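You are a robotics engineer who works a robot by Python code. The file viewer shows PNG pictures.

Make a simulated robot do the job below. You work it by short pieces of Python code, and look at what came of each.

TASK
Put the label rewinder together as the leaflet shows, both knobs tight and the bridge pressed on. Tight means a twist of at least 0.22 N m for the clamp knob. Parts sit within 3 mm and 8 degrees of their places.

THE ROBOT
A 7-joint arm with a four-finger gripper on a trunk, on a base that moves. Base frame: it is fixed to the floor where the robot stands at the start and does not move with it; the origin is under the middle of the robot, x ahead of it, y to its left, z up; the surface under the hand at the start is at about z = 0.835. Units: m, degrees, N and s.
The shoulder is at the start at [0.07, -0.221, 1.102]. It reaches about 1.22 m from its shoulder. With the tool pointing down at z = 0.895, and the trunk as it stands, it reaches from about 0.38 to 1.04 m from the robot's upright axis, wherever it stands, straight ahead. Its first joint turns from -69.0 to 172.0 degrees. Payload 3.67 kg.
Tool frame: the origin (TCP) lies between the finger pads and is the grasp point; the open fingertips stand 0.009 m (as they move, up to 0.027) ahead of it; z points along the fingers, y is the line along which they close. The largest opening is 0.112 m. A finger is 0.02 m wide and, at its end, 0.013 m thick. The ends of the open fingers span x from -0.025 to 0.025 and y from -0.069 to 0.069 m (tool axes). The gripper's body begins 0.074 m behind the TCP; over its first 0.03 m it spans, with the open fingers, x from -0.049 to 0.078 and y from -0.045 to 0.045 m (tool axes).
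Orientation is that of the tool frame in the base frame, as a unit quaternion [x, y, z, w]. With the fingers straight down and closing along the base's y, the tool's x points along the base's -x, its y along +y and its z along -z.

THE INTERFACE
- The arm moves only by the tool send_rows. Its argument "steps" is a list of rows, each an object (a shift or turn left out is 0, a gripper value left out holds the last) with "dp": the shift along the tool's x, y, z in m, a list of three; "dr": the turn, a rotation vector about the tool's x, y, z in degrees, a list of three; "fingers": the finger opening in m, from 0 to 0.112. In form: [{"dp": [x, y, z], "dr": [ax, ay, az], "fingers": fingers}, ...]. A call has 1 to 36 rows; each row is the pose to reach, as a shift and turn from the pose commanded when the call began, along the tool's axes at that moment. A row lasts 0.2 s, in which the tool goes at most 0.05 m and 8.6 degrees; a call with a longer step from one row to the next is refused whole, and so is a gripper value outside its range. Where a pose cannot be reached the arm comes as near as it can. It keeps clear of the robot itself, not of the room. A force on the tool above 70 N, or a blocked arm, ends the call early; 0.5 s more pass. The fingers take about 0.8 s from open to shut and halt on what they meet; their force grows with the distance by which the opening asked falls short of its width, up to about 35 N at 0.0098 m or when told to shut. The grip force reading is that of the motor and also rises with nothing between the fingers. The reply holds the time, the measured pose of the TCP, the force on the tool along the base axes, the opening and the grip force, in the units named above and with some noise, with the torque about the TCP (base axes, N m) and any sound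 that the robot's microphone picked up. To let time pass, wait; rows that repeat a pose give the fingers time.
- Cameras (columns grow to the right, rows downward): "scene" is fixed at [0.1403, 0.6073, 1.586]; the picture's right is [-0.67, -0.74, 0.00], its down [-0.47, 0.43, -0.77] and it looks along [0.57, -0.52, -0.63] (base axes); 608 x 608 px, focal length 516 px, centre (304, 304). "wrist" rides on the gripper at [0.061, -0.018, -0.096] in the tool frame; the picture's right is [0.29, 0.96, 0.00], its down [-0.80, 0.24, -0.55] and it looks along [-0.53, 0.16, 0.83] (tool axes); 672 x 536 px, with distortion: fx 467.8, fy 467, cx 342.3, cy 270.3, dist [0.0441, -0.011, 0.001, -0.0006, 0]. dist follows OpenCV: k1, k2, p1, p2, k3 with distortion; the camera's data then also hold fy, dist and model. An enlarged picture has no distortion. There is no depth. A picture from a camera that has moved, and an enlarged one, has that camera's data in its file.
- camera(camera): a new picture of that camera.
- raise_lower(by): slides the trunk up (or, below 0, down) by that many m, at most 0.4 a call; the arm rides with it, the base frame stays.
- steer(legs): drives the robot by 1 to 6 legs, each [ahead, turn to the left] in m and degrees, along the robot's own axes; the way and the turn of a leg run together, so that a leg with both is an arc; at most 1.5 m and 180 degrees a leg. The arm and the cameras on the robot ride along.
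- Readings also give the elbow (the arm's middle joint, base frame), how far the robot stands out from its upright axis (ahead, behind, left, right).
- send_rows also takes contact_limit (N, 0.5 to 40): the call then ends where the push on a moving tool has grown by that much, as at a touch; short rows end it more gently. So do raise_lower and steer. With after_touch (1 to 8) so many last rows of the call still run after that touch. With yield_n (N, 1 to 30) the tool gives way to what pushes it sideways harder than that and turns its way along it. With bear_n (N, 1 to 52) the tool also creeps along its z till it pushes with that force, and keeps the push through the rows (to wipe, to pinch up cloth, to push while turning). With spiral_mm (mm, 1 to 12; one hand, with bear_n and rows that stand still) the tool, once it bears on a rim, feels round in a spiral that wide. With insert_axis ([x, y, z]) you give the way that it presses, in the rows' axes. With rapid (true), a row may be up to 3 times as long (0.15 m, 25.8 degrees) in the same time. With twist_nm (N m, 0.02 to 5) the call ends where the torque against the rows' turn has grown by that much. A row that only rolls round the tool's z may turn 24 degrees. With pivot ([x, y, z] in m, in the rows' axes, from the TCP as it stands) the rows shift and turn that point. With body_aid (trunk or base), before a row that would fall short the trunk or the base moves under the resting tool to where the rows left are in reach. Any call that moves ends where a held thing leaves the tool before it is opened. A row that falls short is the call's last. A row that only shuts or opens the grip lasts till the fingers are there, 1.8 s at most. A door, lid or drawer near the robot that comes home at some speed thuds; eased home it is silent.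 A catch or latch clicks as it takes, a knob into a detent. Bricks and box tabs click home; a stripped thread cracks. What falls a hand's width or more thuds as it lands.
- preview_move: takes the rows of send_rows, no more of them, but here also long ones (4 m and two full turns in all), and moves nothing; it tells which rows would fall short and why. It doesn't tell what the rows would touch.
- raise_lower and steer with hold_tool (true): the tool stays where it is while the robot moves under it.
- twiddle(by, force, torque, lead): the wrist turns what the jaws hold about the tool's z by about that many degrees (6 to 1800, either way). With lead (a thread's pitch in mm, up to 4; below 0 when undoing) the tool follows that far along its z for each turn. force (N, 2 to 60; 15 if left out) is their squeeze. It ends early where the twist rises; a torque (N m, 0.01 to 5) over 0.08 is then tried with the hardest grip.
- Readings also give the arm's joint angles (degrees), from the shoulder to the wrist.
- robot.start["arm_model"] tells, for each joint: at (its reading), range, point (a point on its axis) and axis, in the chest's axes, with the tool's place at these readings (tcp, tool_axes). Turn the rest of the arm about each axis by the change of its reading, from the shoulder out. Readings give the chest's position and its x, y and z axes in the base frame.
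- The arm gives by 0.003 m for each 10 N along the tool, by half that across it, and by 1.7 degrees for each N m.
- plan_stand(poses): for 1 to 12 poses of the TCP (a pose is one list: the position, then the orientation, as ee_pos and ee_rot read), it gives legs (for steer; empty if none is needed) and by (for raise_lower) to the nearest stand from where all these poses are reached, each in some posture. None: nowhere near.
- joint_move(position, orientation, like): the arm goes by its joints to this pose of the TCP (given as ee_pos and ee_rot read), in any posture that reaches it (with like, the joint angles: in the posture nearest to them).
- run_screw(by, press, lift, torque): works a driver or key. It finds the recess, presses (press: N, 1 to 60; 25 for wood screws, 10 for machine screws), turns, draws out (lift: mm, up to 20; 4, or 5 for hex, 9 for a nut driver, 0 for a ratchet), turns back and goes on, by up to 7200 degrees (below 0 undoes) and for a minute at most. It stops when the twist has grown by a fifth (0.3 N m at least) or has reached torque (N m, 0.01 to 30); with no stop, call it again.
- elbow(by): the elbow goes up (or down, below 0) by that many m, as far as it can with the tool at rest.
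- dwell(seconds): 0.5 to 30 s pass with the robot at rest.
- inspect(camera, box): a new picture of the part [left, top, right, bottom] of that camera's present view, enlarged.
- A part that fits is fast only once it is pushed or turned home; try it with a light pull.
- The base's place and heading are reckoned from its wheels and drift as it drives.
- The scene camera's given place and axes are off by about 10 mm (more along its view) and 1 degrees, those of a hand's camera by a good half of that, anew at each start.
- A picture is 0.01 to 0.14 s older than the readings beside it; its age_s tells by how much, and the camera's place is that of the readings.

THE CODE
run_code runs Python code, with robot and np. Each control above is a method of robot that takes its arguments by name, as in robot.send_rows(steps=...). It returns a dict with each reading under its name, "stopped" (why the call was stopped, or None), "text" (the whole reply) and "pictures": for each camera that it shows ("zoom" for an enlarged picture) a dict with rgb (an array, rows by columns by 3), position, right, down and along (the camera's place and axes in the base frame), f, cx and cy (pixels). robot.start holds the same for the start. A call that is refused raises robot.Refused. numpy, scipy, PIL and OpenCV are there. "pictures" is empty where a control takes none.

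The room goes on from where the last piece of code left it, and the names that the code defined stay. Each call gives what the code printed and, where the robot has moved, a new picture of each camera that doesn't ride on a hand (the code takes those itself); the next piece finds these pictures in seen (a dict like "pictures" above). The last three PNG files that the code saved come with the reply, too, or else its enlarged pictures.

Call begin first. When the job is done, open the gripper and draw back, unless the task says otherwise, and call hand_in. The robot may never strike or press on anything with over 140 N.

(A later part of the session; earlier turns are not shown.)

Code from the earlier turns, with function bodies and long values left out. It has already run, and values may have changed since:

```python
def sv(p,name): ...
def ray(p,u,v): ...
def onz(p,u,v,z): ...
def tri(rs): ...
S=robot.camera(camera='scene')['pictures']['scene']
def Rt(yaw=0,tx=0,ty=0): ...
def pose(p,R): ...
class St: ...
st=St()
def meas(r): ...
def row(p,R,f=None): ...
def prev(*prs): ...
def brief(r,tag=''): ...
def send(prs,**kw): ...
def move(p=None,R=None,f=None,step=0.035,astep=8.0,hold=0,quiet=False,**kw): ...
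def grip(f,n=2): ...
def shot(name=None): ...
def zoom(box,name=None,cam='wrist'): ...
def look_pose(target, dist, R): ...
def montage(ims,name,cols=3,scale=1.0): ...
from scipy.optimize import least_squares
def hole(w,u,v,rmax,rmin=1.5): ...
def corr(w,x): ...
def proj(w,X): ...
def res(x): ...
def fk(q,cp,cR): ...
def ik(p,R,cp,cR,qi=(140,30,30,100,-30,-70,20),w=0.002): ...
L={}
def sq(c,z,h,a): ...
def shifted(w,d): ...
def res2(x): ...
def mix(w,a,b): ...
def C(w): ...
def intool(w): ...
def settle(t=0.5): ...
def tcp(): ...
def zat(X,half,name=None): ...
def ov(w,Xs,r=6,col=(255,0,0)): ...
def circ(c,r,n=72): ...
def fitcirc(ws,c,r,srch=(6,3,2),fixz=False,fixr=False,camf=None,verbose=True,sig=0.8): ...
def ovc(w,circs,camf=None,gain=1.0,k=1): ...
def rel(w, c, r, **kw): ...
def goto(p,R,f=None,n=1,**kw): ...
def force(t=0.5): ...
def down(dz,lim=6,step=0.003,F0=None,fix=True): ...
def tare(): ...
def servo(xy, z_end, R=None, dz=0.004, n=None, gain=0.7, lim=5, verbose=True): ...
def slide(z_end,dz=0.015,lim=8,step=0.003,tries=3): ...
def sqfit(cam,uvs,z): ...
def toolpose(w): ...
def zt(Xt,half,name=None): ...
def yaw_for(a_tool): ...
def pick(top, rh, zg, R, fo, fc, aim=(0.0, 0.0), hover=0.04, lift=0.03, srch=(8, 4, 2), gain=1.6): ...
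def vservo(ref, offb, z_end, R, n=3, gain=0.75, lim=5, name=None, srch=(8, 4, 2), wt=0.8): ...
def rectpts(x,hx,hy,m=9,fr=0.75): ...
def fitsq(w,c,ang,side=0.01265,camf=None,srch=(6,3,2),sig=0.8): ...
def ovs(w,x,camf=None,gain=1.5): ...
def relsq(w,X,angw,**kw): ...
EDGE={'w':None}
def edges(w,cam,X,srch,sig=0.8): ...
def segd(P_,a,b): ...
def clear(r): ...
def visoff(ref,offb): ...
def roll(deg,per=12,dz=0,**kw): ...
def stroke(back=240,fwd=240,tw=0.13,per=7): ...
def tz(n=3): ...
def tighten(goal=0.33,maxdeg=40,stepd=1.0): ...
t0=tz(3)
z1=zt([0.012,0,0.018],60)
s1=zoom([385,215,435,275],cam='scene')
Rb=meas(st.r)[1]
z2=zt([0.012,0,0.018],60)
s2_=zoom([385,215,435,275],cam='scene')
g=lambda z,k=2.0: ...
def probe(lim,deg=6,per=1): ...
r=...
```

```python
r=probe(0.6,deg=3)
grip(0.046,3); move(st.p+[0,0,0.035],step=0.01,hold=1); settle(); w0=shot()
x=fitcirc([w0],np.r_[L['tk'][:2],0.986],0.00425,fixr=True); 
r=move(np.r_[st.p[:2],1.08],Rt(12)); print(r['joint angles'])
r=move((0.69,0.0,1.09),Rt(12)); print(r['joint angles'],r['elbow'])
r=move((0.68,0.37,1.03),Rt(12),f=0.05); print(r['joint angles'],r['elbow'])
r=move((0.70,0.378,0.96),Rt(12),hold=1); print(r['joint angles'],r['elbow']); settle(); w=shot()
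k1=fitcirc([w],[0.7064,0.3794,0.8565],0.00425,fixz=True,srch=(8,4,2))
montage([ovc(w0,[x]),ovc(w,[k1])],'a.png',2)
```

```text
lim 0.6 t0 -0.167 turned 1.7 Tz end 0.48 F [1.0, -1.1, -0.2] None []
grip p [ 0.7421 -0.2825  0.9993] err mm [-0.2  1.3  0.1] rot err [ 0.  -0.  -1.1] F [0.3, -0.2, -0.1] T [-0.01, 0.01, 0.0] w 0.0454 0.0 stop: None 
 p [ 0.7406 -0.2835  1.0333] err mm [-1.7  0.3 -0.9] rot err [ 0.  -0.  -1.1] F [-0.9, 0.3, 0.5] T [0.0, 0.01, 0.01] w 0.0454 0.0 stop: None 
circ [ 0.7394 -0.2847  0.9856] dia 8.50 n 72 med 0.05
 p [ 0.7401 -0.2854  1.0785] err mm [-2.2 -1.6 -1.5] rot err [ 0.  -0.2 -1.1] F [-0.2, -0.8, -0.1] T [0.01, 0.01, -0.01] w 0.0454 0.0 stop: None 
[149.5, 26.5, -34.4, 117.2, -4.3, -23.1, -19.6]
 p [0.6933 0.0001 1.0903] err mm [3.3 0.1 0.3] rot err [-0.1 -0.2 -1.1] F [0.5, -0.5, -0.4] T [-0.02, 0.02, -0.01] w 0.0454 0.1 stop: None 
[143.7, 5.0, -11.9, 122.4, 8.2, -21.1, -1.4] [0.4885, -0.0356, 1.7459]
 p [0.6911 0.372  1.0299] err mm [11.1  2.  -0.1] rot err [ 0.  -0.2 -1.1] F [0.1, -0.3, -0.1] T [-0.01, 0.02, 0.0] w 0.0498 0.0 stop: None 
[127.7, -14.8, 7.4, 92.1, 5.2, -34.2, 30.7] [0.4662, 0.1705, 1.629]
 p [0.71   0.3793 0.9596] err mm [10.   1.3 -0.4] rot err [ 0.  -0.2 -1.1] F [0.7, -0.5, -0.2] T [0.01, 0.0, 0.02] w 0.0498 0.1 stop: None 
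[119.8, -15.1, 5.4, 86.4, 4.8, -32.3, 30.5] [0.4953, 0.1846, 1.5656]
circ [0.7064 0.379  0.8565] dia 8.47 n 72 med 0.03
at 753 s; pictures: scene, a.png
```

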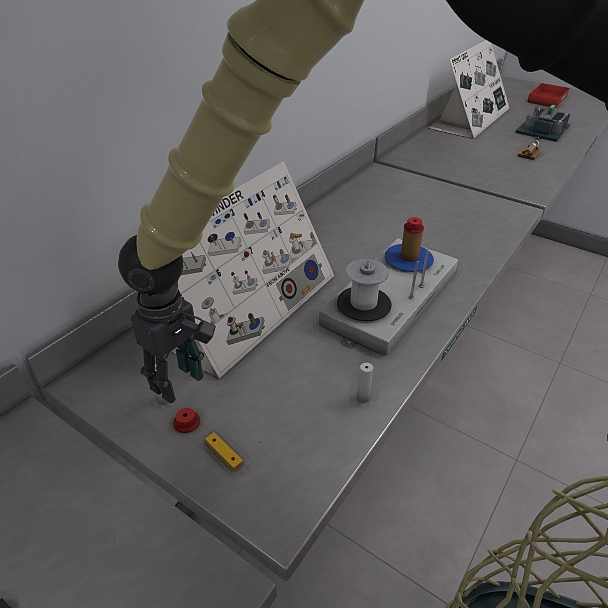

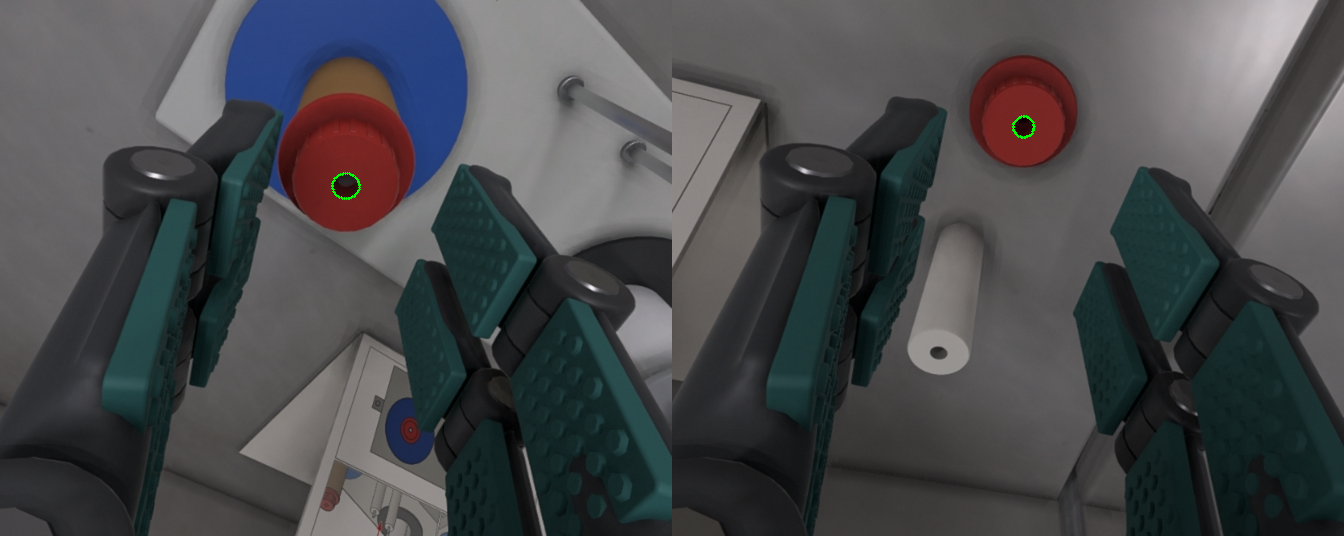

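```python
def rebase():
    settle(); st.p,st.R=tcp()
rebase()
h=pick([0.7064,0.379,0.8565],0.00425,0.8705,Rt(2),0.05,0.018,hover=0.035,gain=1.3,aim=(0.0003,-0.0004))
```

```text
circ [-0.0019 -0.001   0.035 ] dia 8.60 n 72 med 0.03
circ [0.0023 0.0006 0.0136] dia 8.57 n 72 med 0.05
circ [0.001  0.0007 0.0136] dia 8.58 n 72 med 0.05
grip p [0.7075 0.3781 0.8702] err mm [ 0.4 -1.1 -0.3] rot err [-0.   0.1 -0.1] F [0.4, 0.1, -0.2] T [-0.01, -0.02, -0.02] w 0.0315 33.4 stop: None 
 p [0.7072 0.3782 0.899 ] err mm [ 0.1 -1.  -1.5] rot err [-0.1  0.1 -0.1] F [-0.4, -0.4, -0.6] T [-0.02, 0.01, -0.04] w 0.0315 33.6 stop: None 
circ [0.0014 0.0003 0.0136] dia 8.63 n 72 med 0.07
at 762 s; pictures: scene, a.png
```

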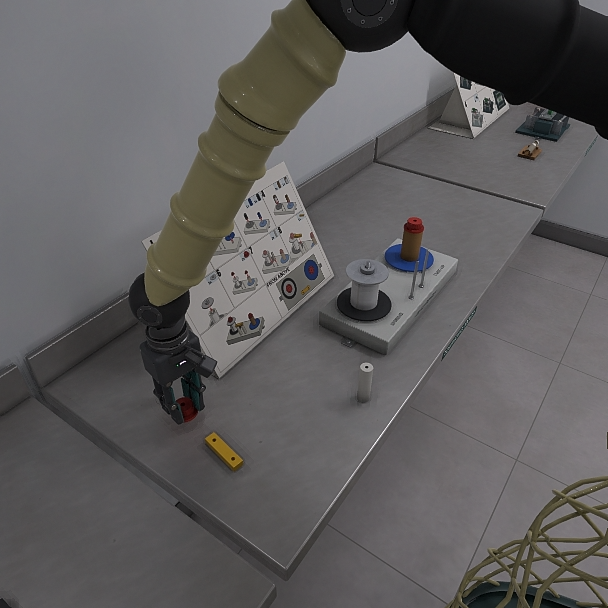

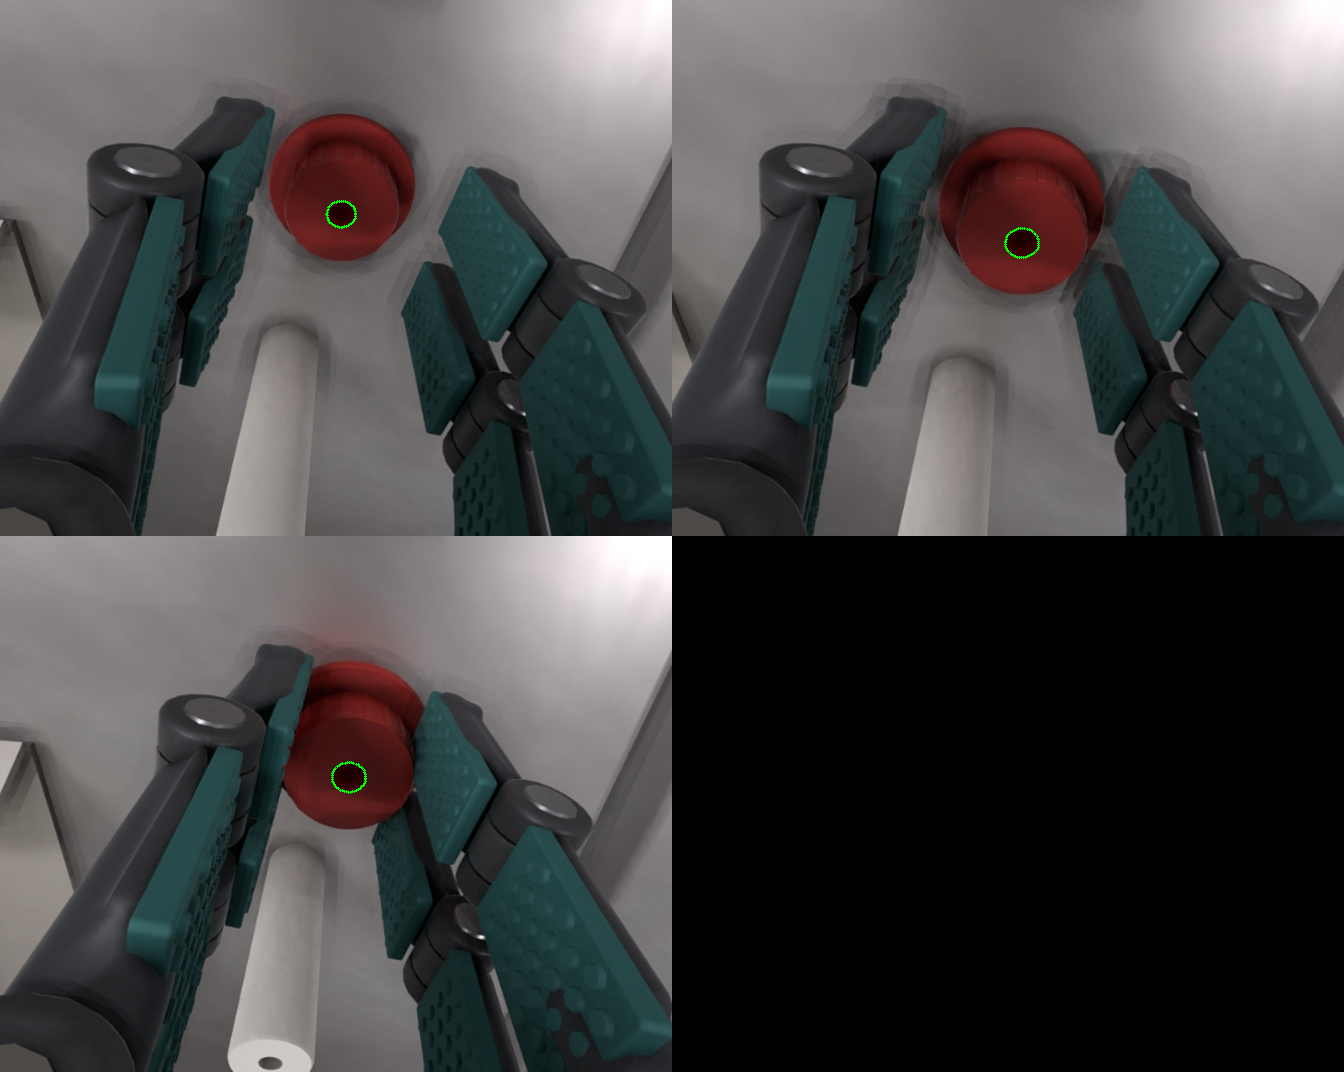

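```python
w=shot(); h=fitcirc([w],h[:3],0.00425,camf=intool,fixr=True,srch=(3,2))
offb=np.array([(h[0]+0.0014)/2,(h[1]+0.0003)/2,0.035]); print(offb)
REFG=np.r_[L['un'][:2],0.9704,0.04385]
move((st.p[0],st.p[1],1.07)); r=move((0.68,0.1,1.08),Rt(60)); print(r['joint angles'])
r=move((*L['un'][:2],1.075),Rt(110)); print(r['joint angles'],r['elbow']); rebase()
R=Rt(140)
r=move(np.r_[L['un'][:2],1.055]-R.apply([*offb[:2],0]),R); print(r['joint angles'])
if not vservo(REFG,offb,L['un'][2]+offb[2]+0.0025,R,n=5,name='a.png',gain=0.7):
    tare(); stop,F=down(0.008,lim=3,step=0.001); print(tcp()[0]); e=visoff(REFG,offb)
zoom([330,220,410,300],'b.png',cam='scene')
```

```text
circ [ 0.0022 -0.      0.0121] dia 8.50 n 72 med 0.08
[0.0018 0.0001 0.035 ]
 p [0.7061 0.3802 1.0711] err mm [-1.   1.   1.1] rot err [-0.   0.1 -0.1] F [0.4, 0.5, 0.5] T [-0.02, 0.01, 0.03] w 0.0315 33.3 stop: None 
 p [0.681  0.0986 1.0811] err mm [ 1.  -1.4  1.1] rot err [-0.   0.3  0.3] F [0.4, -0.8, -0.4] T [0.0, 0.01, 0.0] w 0.0315 33.6 stop: None 
[141.0, 11.1, 4.1, 118.6, -27.2, -25.2, -9.3]
 p [ 0.6923 -0.0698  1.0746] err mm [ 0.5  0.  -0.4] rot err [-0.1  0.2  0.1] F [-0.1, 0.7, -0.1] T [0.03, -0.01, 0.0] w 0.0315 33.0 stop: None 
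[148.5, 31.6, -5.3, 124.4, -54.3, -29.2, -52.4] [0.5328, -0.2673, 1.7057]
 p [ 0.6925 -0.0696  1.0565] err mm [ 1.9 -1.   1.5] rot err [ 0.1 -0.1  0.1] F [-0.2, 0.9, -1.1] T [-0.01, 0.04, 0.0] w 0.0315 33.3 stop: None 
[146.4, 36.8, -1.9, 124.3, -64.7, -32.0, -73.9]
  z 1.0568 vis [0.27 0.5 ] read [-1.63  1.14] [ 0.1  -0.11  0.  ]
  z 1.0498 vis [1.09 0.04] read [0.41 0.37] [ 0.06  0.01 -0.01]
  z 1.0448 vis [0.77 0.38] read [-0.07  0.6 ] [ 0.05 -0.    0.  ]
  z 1.0387 vis [-0.2   0.37] read [-1.24  0.63] [ 0.02 -0.04 -0.  ]
  z 1.0336 vis [0.31 0.09] read [-0.09 -0.08] [ 0.01 -0.04  0.02]
  z 1.0285 vis [0.39 0.08] read [-0.35  0.04] [ 0.1  -0.02  0.01]
tare [-1.3 -0.2 -0.2] [0. 0. 0.]
 p [ 0.6905 -0.0693  1.0257] err mm [0. 0. 0.] rot err [0. 0. 0.] F [0.1, -0.7, -0.2] T [-0.02, -0.01, -0.01] w 0.0315 33.5 stop: stopped in row 4: the force on the tool changed by as much as was asked; the commanded pose now lies on the row's line, as far along as the tool got 
down z 1.0257 [0.6905, -0.0693] F [ 1.  -0.1 -0.1] T [-0.02 -0.01 -0.02] w 0.0315 STOP []
[ 0.6913 -0.069   1.0257]
z 1.0257 vis [ 0.13 -0.18] freez [ 0.02 -0.22] gap 0.0215 read [-0.73  0.36] [0.07 0.12] F [-0.21, -0.08, -0.29] T [-0.02, 0.0, 0.02]
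at 782 s; pictures: scene, a.png, b.png
```

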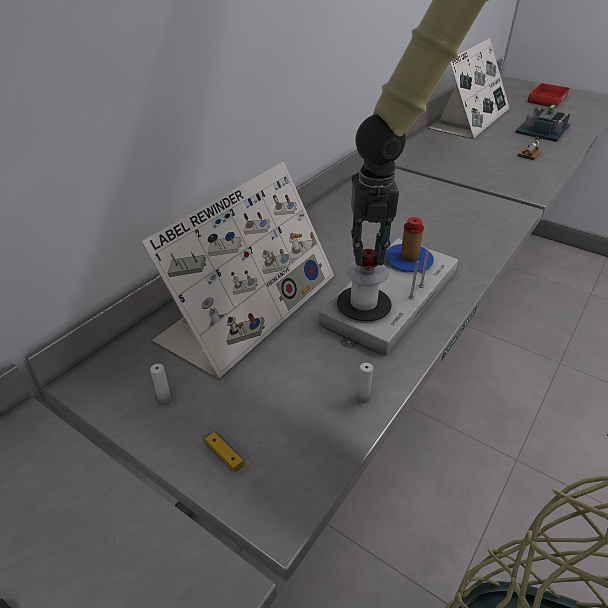

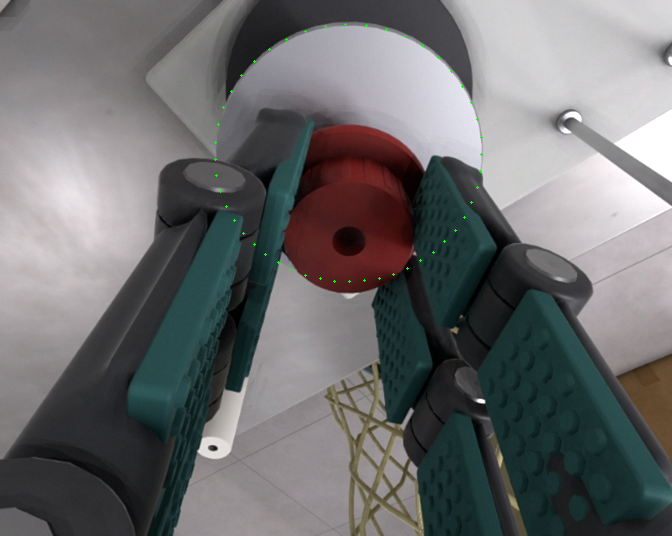

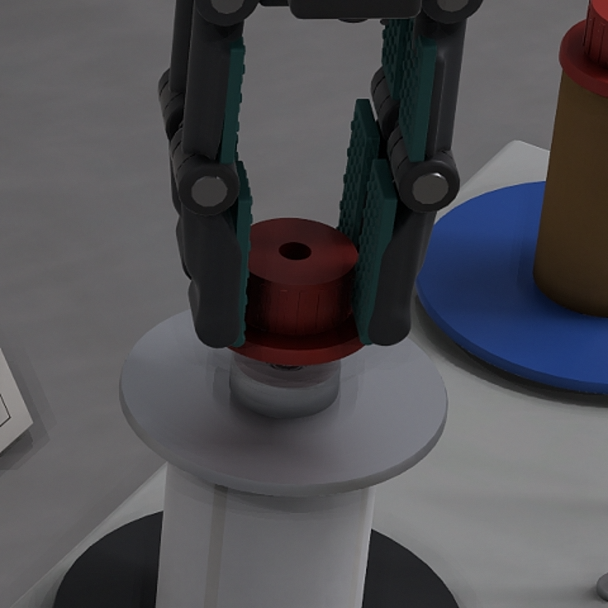

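```python
r=send([(st.p,st.R)]*10,bear_n=5); brief(r)
e=visoff(REFG,offb)
zoom([340,230,400,290],'b.png',cam='scene'); print(r['text'])
```

```text
p [ 0.6909 -0.0688  1.0167] err mm [0. 0. 0.] rot err [0. 0. 0.] F [0.0, -4.4, 2.9] T [-0.1, 0.09, -0.01] w 0.0315 33.4 stop: None 
z 1.0164 vis [1.04 0.49] freez [0.67 0.6 ] gap 0.0129 read [-0.53  0.35] [ 0.05 -0.03] F [-1.38, -3.87, 4.11] T [-0.08, 0.02, -0.05]
time: 784.4
ee_pos: [0.6909, -0.0688, 1.0167]
ee_rot: [0.94, -0.342, 0.001, 0.0]
ft_force: [0.0, -4.4, 2.9]
mean force: [-0.54, -1.7, 0.56]
wrist_torque: [-0.1, 0.09, -0.01]
gripper_width: 0.0315
finger_force: 33.4
joint angles: [141.1, 35.3, -2.0, 123.3, -67.7, -27.7, -70.8]
elbow: [0.5777, -0.2754, 1.6579]
joints allow a turn about the tool's z of: [360.0, -110.0]
trunk travel left (down, up): [-0.799, 0.041]
robot x, y, heading: [-0.001, -0.0014, 29.8]
stands out: [0.637, 0.28, 0.3, 0.615]
chest position: [0.0001, -0.0014, 1.3512]
chest axes: [[0.8694, 0.4941, 0.0003], [-0.4941, 0.8694, 0.0006], [0.0001, -0.0007, 1.0]]
at 785 s; pictures: scene, b.png
```

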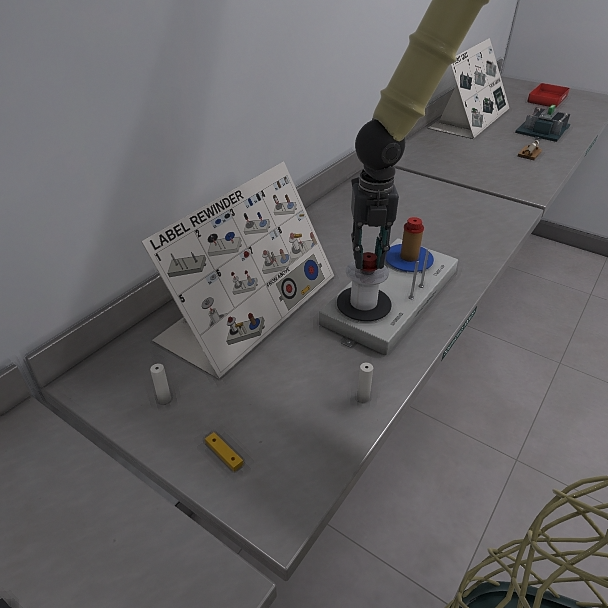

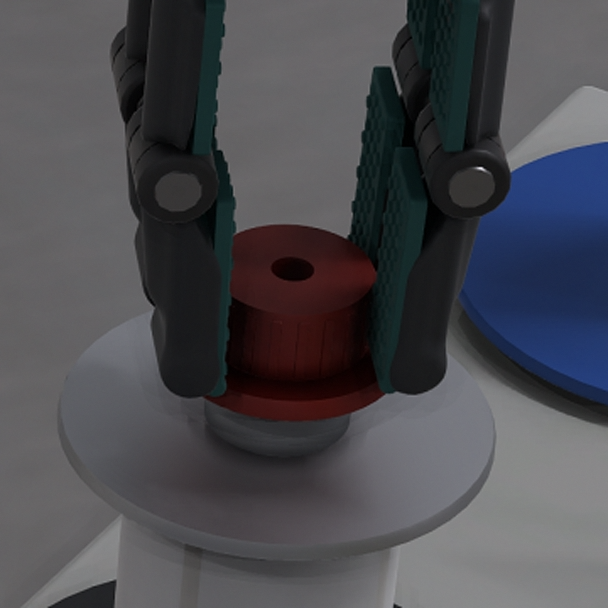

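```python
move(st.p+[-0.0001,-0.0005,0],hold=1,quiet=True)
r=roll(230,per=8,bear_n=5,twist_nm=0.15,pivot=[float(offb[0]),float(offb[1]),0.0]); brief(r); print(r['joint angles']); e=visoff(REFG,offb)
r=move(st.p+[0,0,0.003],step=0.001,contact_limit=9,hold=1); print(force(),tcp()[0])
r=move(st.p-[0,0,0.002],step=0.001,hold=1); print(force())
zoom([340,230,400,290],'b.png',cam='scene')
```

```text
p [ 0.6903 -0.0706  1.0163] err mm [0. 0. 0.] rot err [0. 0. 0.] F [-7.6, -0.3, 5.5] T [0.16, 0.19, 0.02] w 0.0315 33.4 stop: None 
[135.2, 6.3, -19.3, 123.1, 36.4, -15.6, 65.7]
z 1.0162 vis [0.19 1.29] freez [0.02 1.02] gap 0.0121 read [ 1.29 -0.83] [-0.15 -0.02] F [-6.0, 0.07, 4.91] T [0.08, 0.18, 0.04]
 p [ 0.6902 -0.0706  1.0163] err mm [-0.1  0.  -3. ] rot err [ 0.  -0.2 -0.1] F [-3.3, -1.1, -3.4] T [0.02, 0.13, 0.04] w 0.0315 33.1 stop: None 
(array([-3.3, -1.3, -1.8]), array([0.05, 0.08, 0.01])) [ 0.6904 -0.0708  1.0162]
 p [ 0.6902 -0.0706  1.0163] err mm [-0.1  0.  -1. ] rot err [ 0.1 -0.1 -0.1] F [-3.4, 2.1, 1.9] T [0.06, 0.19, 0.04] w 0.0315 33.4 stop: None 
(array([-2.9,  2.4,  2.6]), array([0.08, 0.14, 0.07]))
at 795 s; pictures: scene, b.png
```

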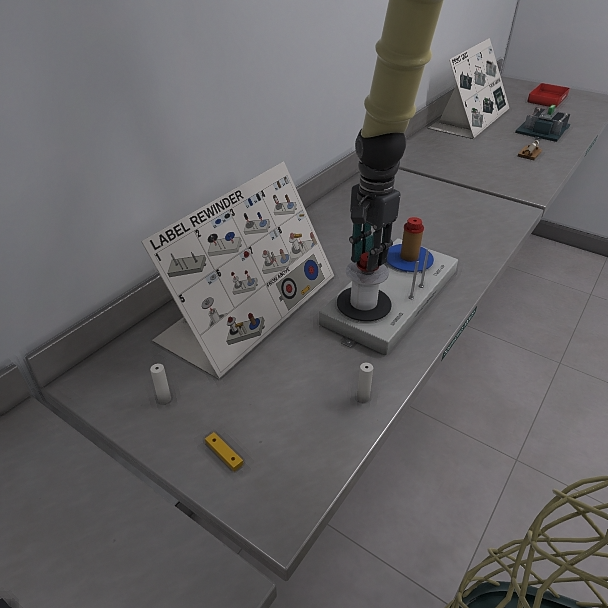

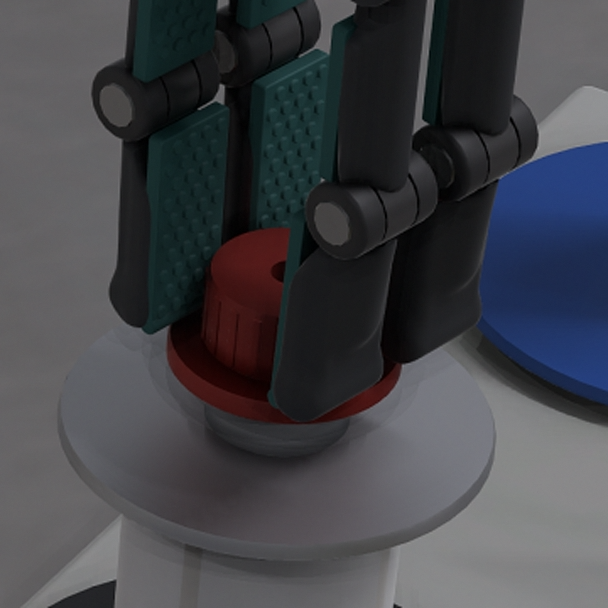

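```python
for k in range(4):
    r=stroke()
    if r['stopped']: break
print(force())
zoom([340,230,400,290],'b.png',cam='scene')
```

```text
knob in tool [-0.002  -0.0022  0.0139] top z 1.0034
turn p [ 0.692  -0.0697  1.0167] err mm [0. 0. 0.] rot err [0. 0. 0.] F [-2.4, -2.3, 0.4] T [-0.1, 0.05, 0.03] w 0.0307 34.6 stop: None 
turned 240 [135.3, 6.0, -19.3, 123.2, 36.6, -15.5, 66.4]
[]
knob in tool [0.0003 0.0003 0.0181] top z 1.0029
turn p [ 0.6915 -0.07    1.0164] err mm [0. 0. 0.] rot err [0. 0. 0.] F [0.6, -2.0, 0.0] T [-0.06, -0.04, 0.04] w 0.0299 34.7 stop: None 
turned 240 [135.4, 6.4, -19.0, 123.3, 35.1, -15.0, 67.4]
[]
knob in tool [ 0.0003 -0.0005  0.0165] top z 1.0017
turn p [ 0.6915 -0.0702  1.0154] err mm [0. 0. 0.] rot err [0. 0. 0.] F [1.2, 3.1, 1.8] T [0.04, 0.0, 0.03] w 0.0313 34.7 stop: None 
turned 240 [135.4, 6.9, -18.8, 123.3, 34.5, -14.8, 67.7]
[]
knob in tool [ 0.0004 -0.0009  0.0191] top z 1.0011
turn p [ 0.6921 -0.07    1.0133] err mm [0. 0. 0.] rot err [0. 0. 0.] F [-3.5, -2.0, 1.1] T [-0.03, -0.04, 0.03] w 0.03 34.8 stop: None 
turned 240 [135.4, 7.2, -18.5, 123.3, 33.6, -14.4, 69.0]
[]
(array([-4.2, -2. ,  0.7]), array([-0.04, -0.03,  0.05]))
at 858 s; pictures: scene, b.png
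```

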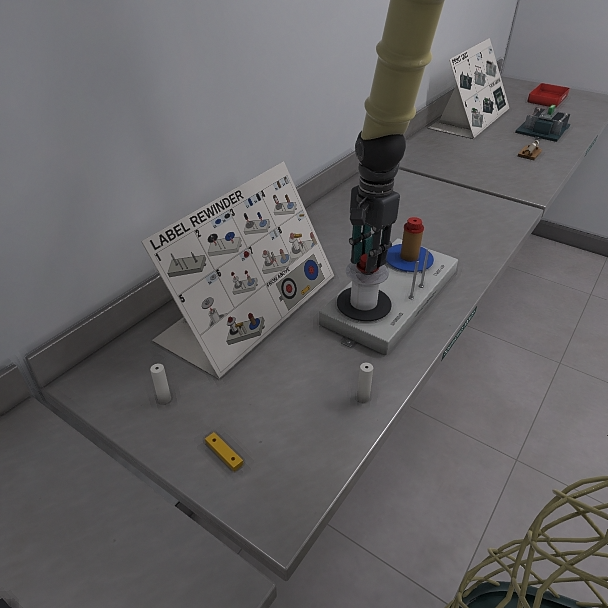

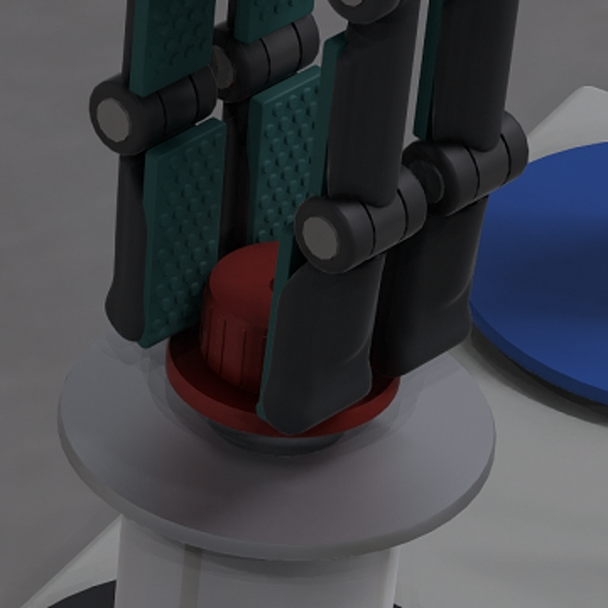

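```python
for k in range(3):
    r=stroke()
    if r['stopped']: break
print(force())
zoom([340,230,400,290],'b.png',cam='scene')
```

```text
knob in tool [0.0002 0.     0.0167] top z 1.0004
turn p [ 0.6914 -0.0706  1.0121] err mm [0. 0. 0.] rot err [0. 0. 0.] F [-0.5, -0.2, 0.9] T [0.0, 0.01, 0.15] w 0.0299 34.6 stop: None 
turned 240 [135.4, 7.4, -18.5, 123.3, 33.9, -14.4, 68.2]
[]
knob in tool [-0.0003 -0.0013  0.0164] top z 1.0000
turn p [ 0.6906 -0.0697  1.0138] err mm [0. 0. 0.] rot err [0. 0. 0.] F [-1.5, 0.8, 0.7] T [0.06, -0.06, -0.1] w 0.0316 34.6 stop: stopped in row 3: the torque grew by the amount asked; the commanded pose is now the measured one 
turned 10 [140.9, 35.6, -1.9, 123.4, -68.8, -27.6, -70.2]
[]
(array([-0.5,  0.8,  1.3]), array([-0.02,  0.01,  0.02]))
at 883 s; pictures: scene, b.png
```

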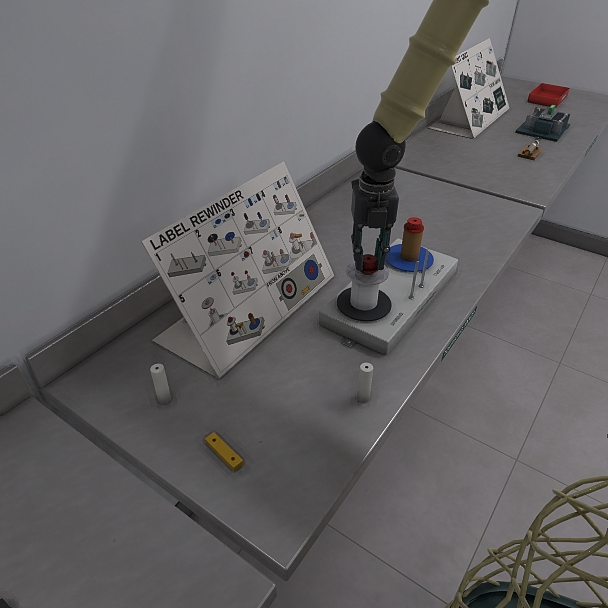

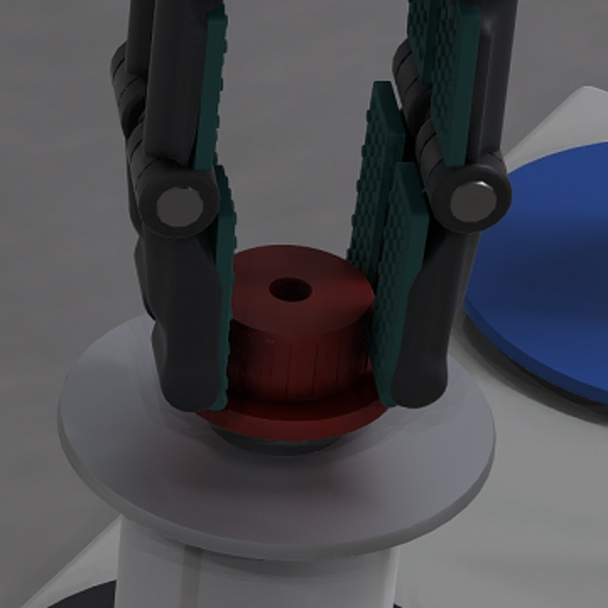

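```python
for k in range(4):
    r=probe(0.33,deg=24,per=1.5)
    if r['stopped']: break
r=probe(0.33,deg=6,per=1)
```

```text
lim 0.33 t0 0.027 turned 23.3 Tz end 0.28 F [0.3, 0.6, 3.3] None []
lim 0.33 t0 0.193 turned 23.3 Tz end 0.38 F [2.4, -2.0, 0.9] None []
lim 0.33 t0 0.203 turned 17.2 Tz end -0.2 F [1.6, 0.3, 0.6] stopped in row 13: the torque grew by the amount asked; the commanded pose is now the measured one []
lim 0.33 t0 -0.083 turned 0.4 Tz end -0.17 F [1.1, 0.4, -0.8] stopped in row 3: the torque grew by the amount asked; the commanded pose is now the measured one []
at 902 s; pictures: scene
```

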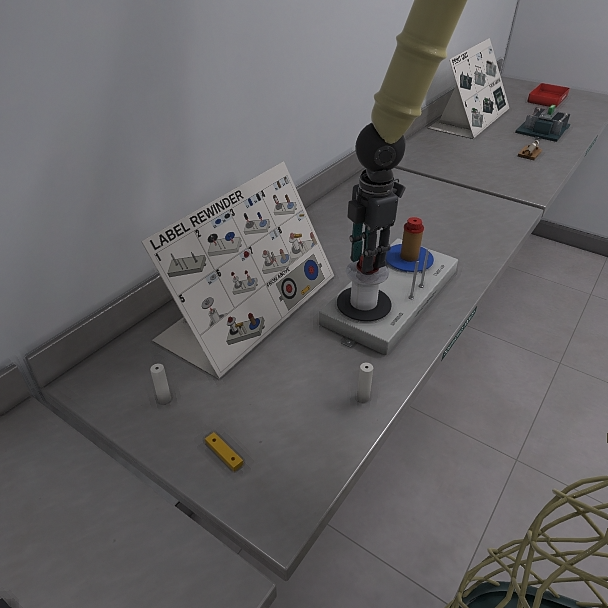

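```python
r=robot.send_rows(steps=[{'dr':[0,0,0.5]},{'dr':[0,0,1.0]}]); print(r['wrist_torque']); st.r=r; st.p,st.R=meas(r)
grip(0.046,3); move(st.p+[0,0,0.035],step=0.01,hold=1); rebase(); w0=shot()
x=fitcirc([w0],np.r_[L['un'][:2],1.0],0.00425,fixr=True); x2=fitcirc([w0],REFG[:3],REFG[3],fixr=True)
move(st.p+[0,0,0.02]); move((0.54,0.09,1.06),Rt(103),f=0.046); rebase()
vv=[]
for p,yaw in (((0.52,0.09,1.01),40),((0.535,0.085,0.99),103)):
    r=move(p,Rt(yaw),hold=1); settle(); vv.append(shot()); print(r['joint angles'])
X,e=tri([ray(C(vv[0]),*proj(C(vv[0]),onz(S,366,367,0.92))[0]),ray(S,366,367)]); print(X)
montage([ovc(w0,[x,x2])]+[ov(v,[X]) for v in vv],'a.png',2)
```

```text
[-0.04, 0.0, 0.33]
grip p [ 0.6907 -0.0696  1.0142] err mm [-1.3  0.1  1. ] rot err [ 0.   0.  -0.5] F [-0.3, -0.5, -0.4] T [-0.02, -0.03, -0.01] w 0.0456 0.0 stop: None 
 p [ 0.6919 -0.0684  1.049 ] err mm [-0.1  1.3  0.8] rot err [ 0.   0.  -0.5] F [-0.4, -0.1, 0.9] T [-0.05, 0.01, 0.03] w 0.0456 0.0 stop: None 
circ [ 0.6922 -0.071   0.9994] dia 8.50 n 72 med 0.05
circ [ 0.6922 -0.0716  0.9706] dia 87.70 n 65 med 0.28
 p [ 0.6902 -0.068   1.0663] err mm [-1.6  0.7 -2.6] rot err [-0.  -0.1 -0.1] F [-0.1, -0.7, 0.1] T [-0.04, 0.04, 0.0] w 0.0456 0.0 stop: None 
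 p [0.5411 0.0902 1.0592] err mm [ 1.1  0.2 -0.8] rot err [-0.1  0.2  0.1] F [-1.0, -0.5, 0.0] T [0.0, 0.01, 0.0] w 0.0456 0.1 stop: None 
 p [0.5203 0.091  1.0093] err mm [ 0.3  1.  -0.7] rot err [-0.1 -0.1 -0.2] F [-0.1, 0.0, -0.4] T [0.01, 0.01, 0.02] w 0.0456 0.0 stop: None 
[137.9, -3.4, 4.6, 135.8, -17.5, -2.0, 13.0]
 p [0.535  0.0836 0.9912] err mm [ 0.  -1.4  1.2] rot err [-0.1 -0.3 -0.2] F [0.0, -0.2, -0.3] T [0.03, -0.03, 0.02] w 0.0456 0.1 stop: None 
[135.0, -2.4, 3.1, 134.2, -48.9, -0.9, -20.3]
[0.5373 0.0987 0.92  ]
at 915 s; pictures: scene, a.png
```

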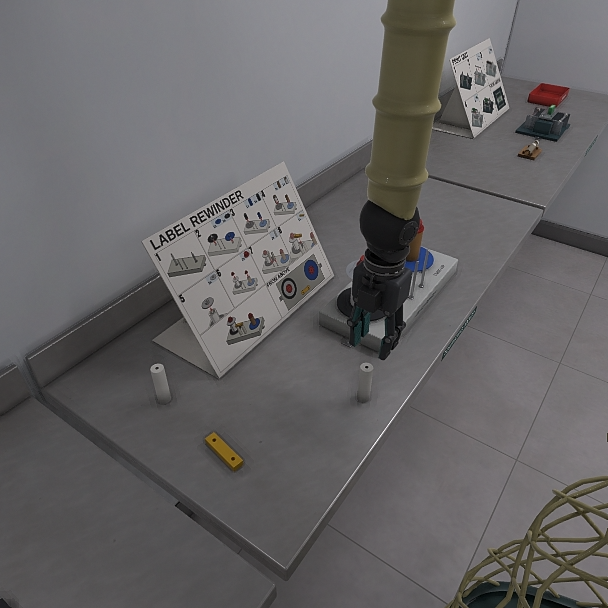

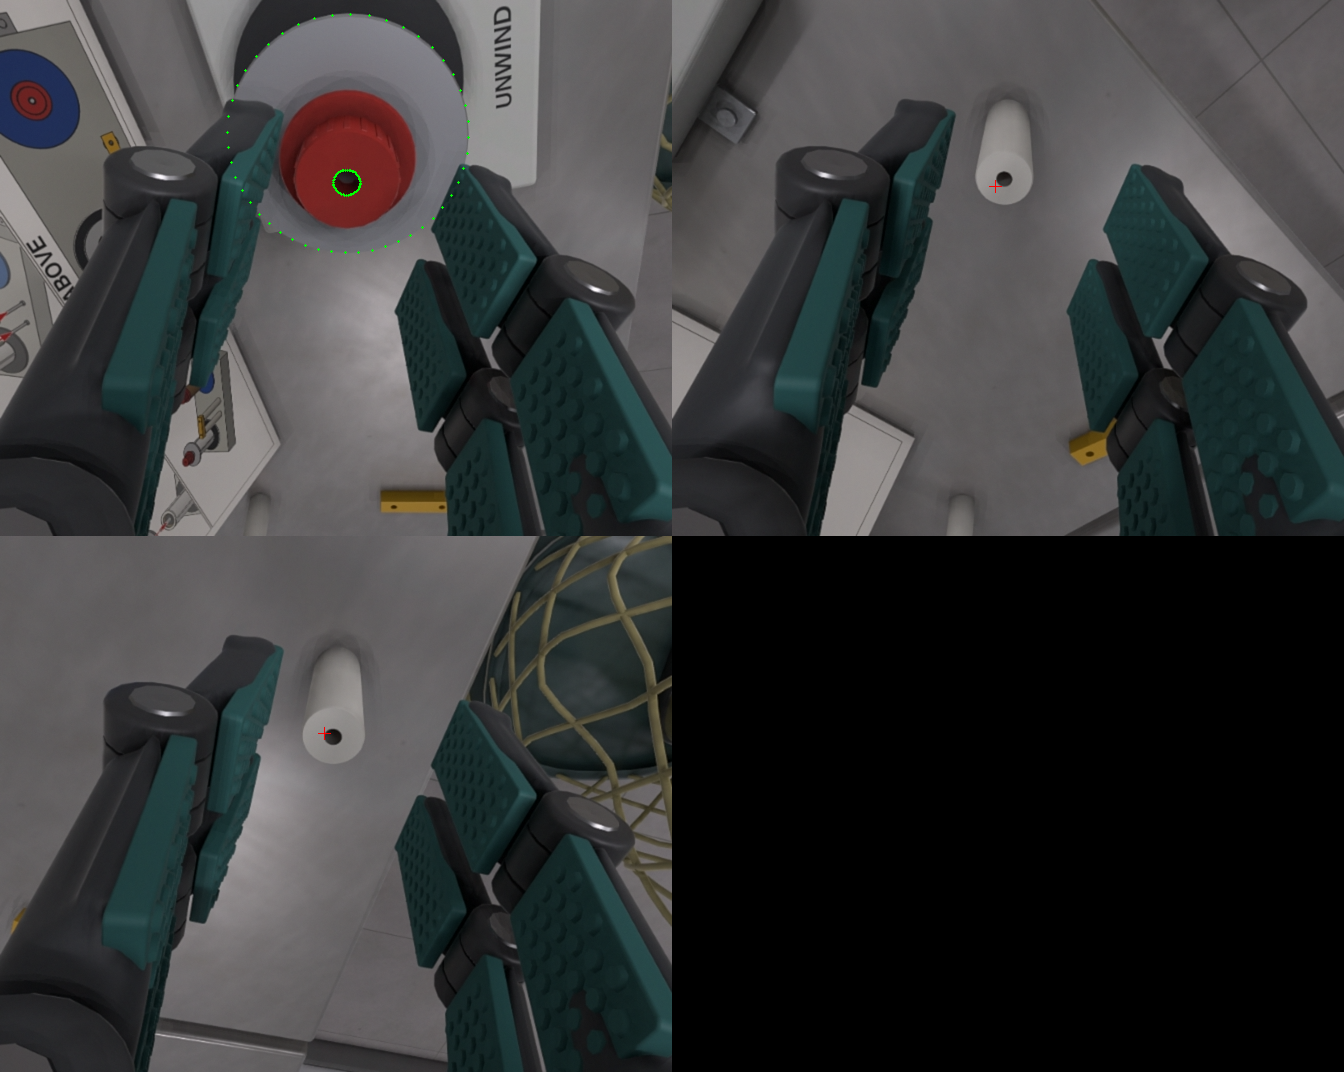

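```python
X,e=tri([ray(C(vv[0]),332,179),ray(C(vv[1]),333,200)]); r2=fitcirc(vv,X,0.0033); r2o=fitcirc(vv,r2[:3],0.012,fixz=True,srch=(4,2))
move(st.p+[0,0,0.02],quiet=True)
r=robot.raise_lower(by=-0.08,hold_tool=True); print(r['joint angles'],r['elbow'],r['stopped'])
r=robot.elbow(by=-0.08); print(r['joint angles'],r['elbow'],r['stopped']); rebase(); print(st.p)
```

```text
circ [0.5332 0.0994 0.917 ] dia 6.58 n 144 med 0.21
circ [0.5331 0.0991 0.917 ] dia 23.54 n 143 med 0.23
[147.3, 9.3, 9.2, 136.9, -49.6, -17.0, -22.0] [0.4789, -0.0715, 1.6831] None
[141.0, 31.0, 22.9, 136.9, -77.2, -39.2, 0.6] [0.5652, -0.2259, 1.6008] None
[0.5341 0.0817 1.0105]
at 920 s; pictures: scene
```

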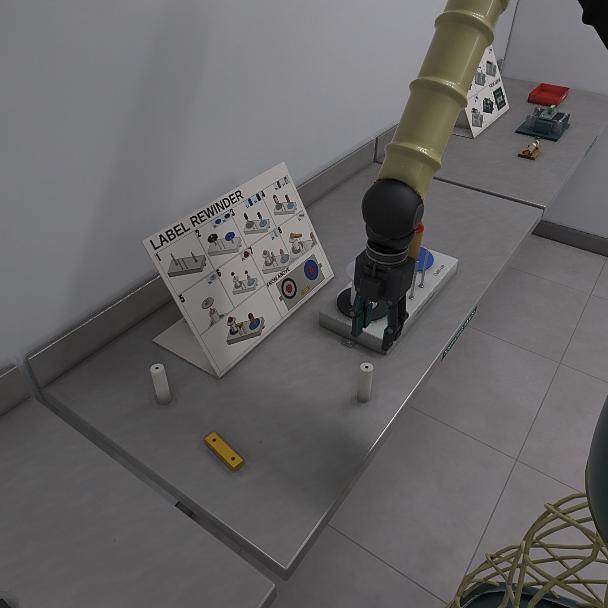

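```python
h=pick([0.5332,0.0993,0.918],0.0033,0.908,Rt(103),0.042,0.011,hover=0.04,gain=1.2,aim=(0.0003,-0.0003),srch=(10,4,2))
w=shot(); ho=fitcirc([w],h[:3],0.0119,camf=intool,fixz=True,srch=(4,2)); z=zt([0,0,0.03],130,'b.png')
```

```text
circ [0.0012 0.0008 0.0411] dia 6.62 n 72 med 0.04
circ [ 0.0011 -0.     -0.0101] dia 6.74 n 72 med 0.02
grip p [0.5325 0.1015 0.9078] err mm [0.2 3.3 0.9] rot err [-0.  -0.   0.2] F [0.0, -1.2, -0.2] T [0.01, 0.05, 0.06] w 0.0201 29.8 stop: None 
 p [0.5319 0.0993 0.9376] err mm [-0.4  1.1  0.7] rot err [-0.  -0.   0.2] F [-0.3, 0.1, -1.3] T [0.0, -0.03, 0.0] w 0.0201 28.5 stop: None 
circ [-0.0009 -0.0001 -0.0101] dia 6.72 n 72 med 0.03
circ [-0.0009 -0.0001 -0.0101] dia 23.08 n 67 med 0.16
at 930 s; pictures: scene, a.png, b.png
```

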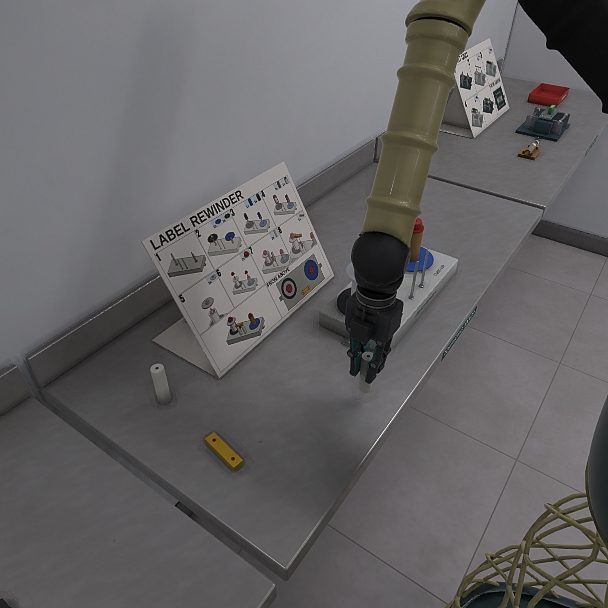

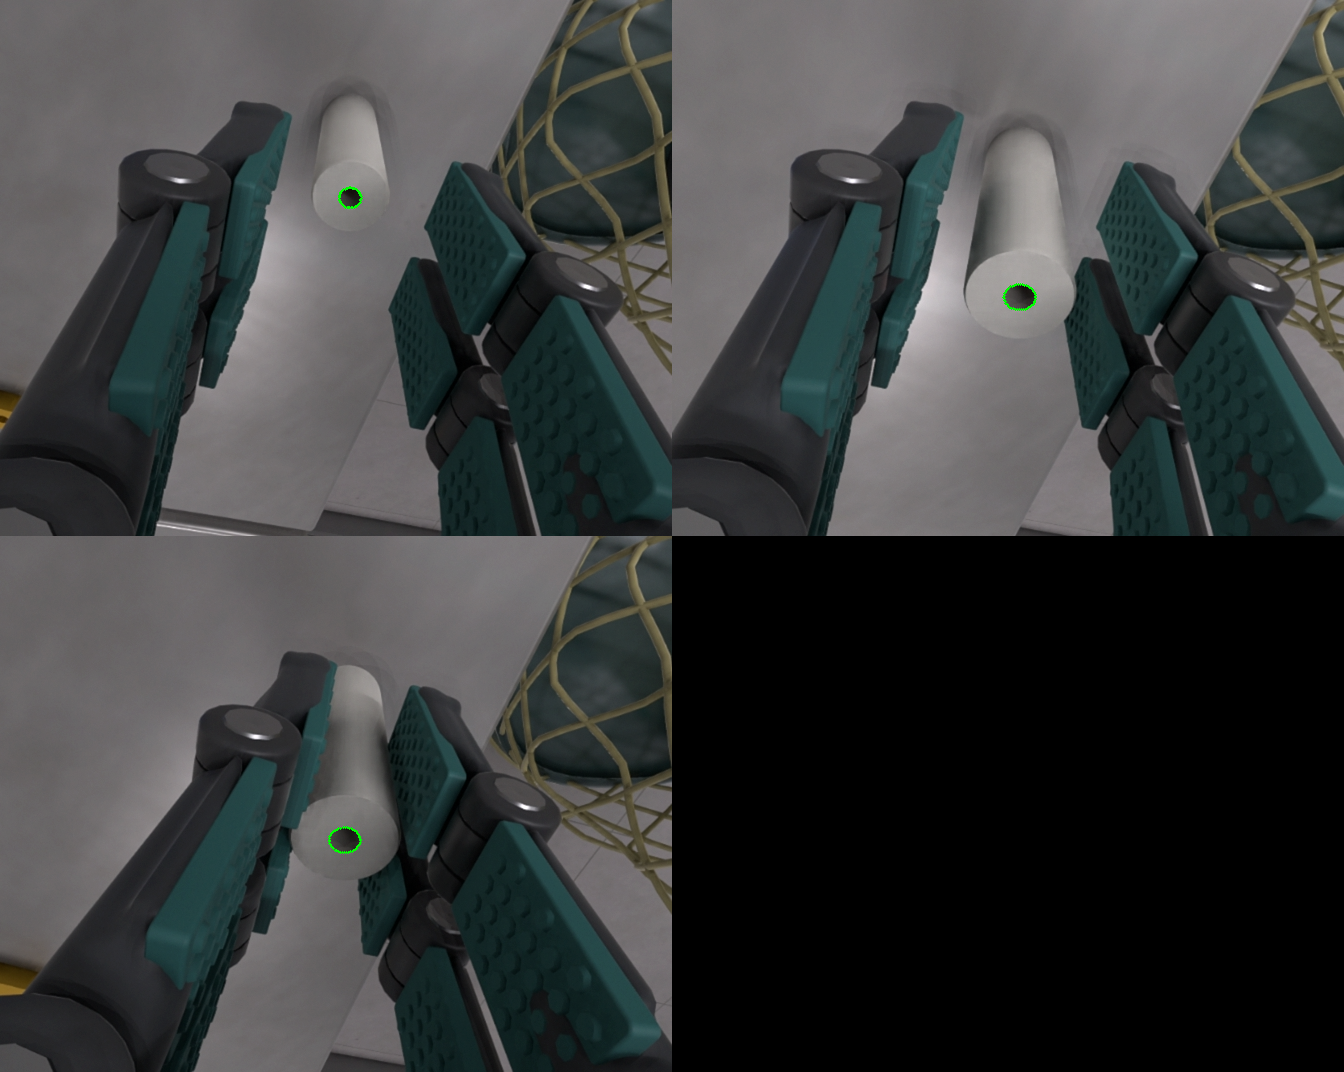

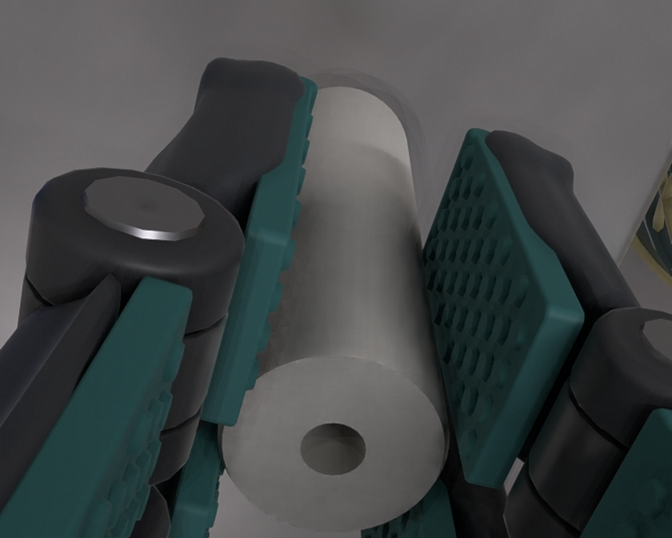

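```python
R=Rt(103)
move((st.p[0],st.p[1],1.10)); r=move((*L['pA'][:2],1.10),R); print(r['joint angles']); rebase()
r=move((*L['pA'][:2],1.075),R,hold=1); settle(); w=shot()
z=zt([0,0,0.11],60)
def fitarc(w,c,r,a0,a1,camf=None,srch=(10,4,2),fixr=True,verbose=True):
    cam=(camf or C)(w); x=np.r_[c,r].astype(float); free=[0,1]+([] if fixr else [3]); an=np.radians(np.linspace(a0,a1,40))
    arc=lambda x: np.stack([x[0]+x[3]*np.cos(an),x[1]+x[3]*np.sin(an),np.full(40,x[2])],1)
    for sr in srch:
        e=edges(w,cam,arc(x),sr); e=e[(e[:,0]>0)&(e[:,0]<39)]
        def f(y):
            q=x.copy(); q[free]=y; return ((proj(cam,arc(q)[e[:,0].astype(int)])-e[:,1:3])*e[:,3:5]).sum(1)
        so=least_squares(f,x[free],x_scale=0.001,loss='cauchy',f_scale=0.7); x[free]=so.x
    if verbose: print('arc',x[:3],'dia %.2f'%(x[3]*2000),len(so.fun),np.median(abs(so.fun)).round(2))
    return x
EDGE['w']=(-1,-1,-1); bt=fitarc(z,[-0.001,0,0.0728],0.0119,-35,70,camf=intool,srch=(20,6,3)); EDGE['w']=None
im=ovc(z,[bt],camf=intool,gain=1.3); z2=dict(z); z2['rgb']=im
montage([w,ovc(z2,[np.r_[L['pA'][:2],0.879,0.0065],np.r_[L['pA'],0.0015]])],'a.png',2)
```

```text
p [0.5316 0.0993 1.0994] err mm [-0.7  1.1 -0.6] rot err [-0.1 -0.1  0.2] F [0.3, 0.5, -0.1] T [-0.01, 0.01, 0.03] w 0.0201 28.7 stop: None 
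 p [ 0.6393 -0.1665  1.1011] err mm [0.1 1.6 1.1] rot err [-0.1 -0.1  0.2] F [-0.6, 0.5, -0.9] T [0.0, -0.05, 0.0] w 0.0201 28.8 stop: None 
[166.4, 95.8, 23.5, 132.5, -87.7, -101.1, -32.8]
 p [ 0.6401 -0.169   1.0745] err mm [ 0.9 -0.9 -0.5] rot err [-0.  -0.  -0.3] F [-0.5, 0.7, -0.2] T [0.04, 0.0, 0.01] w 0.0201 28.8 stop: None 
arc [0.0005 0.0003 0.0728] dia 23.80 26 0.21
at 938 s; pictures: scene, a.png
```

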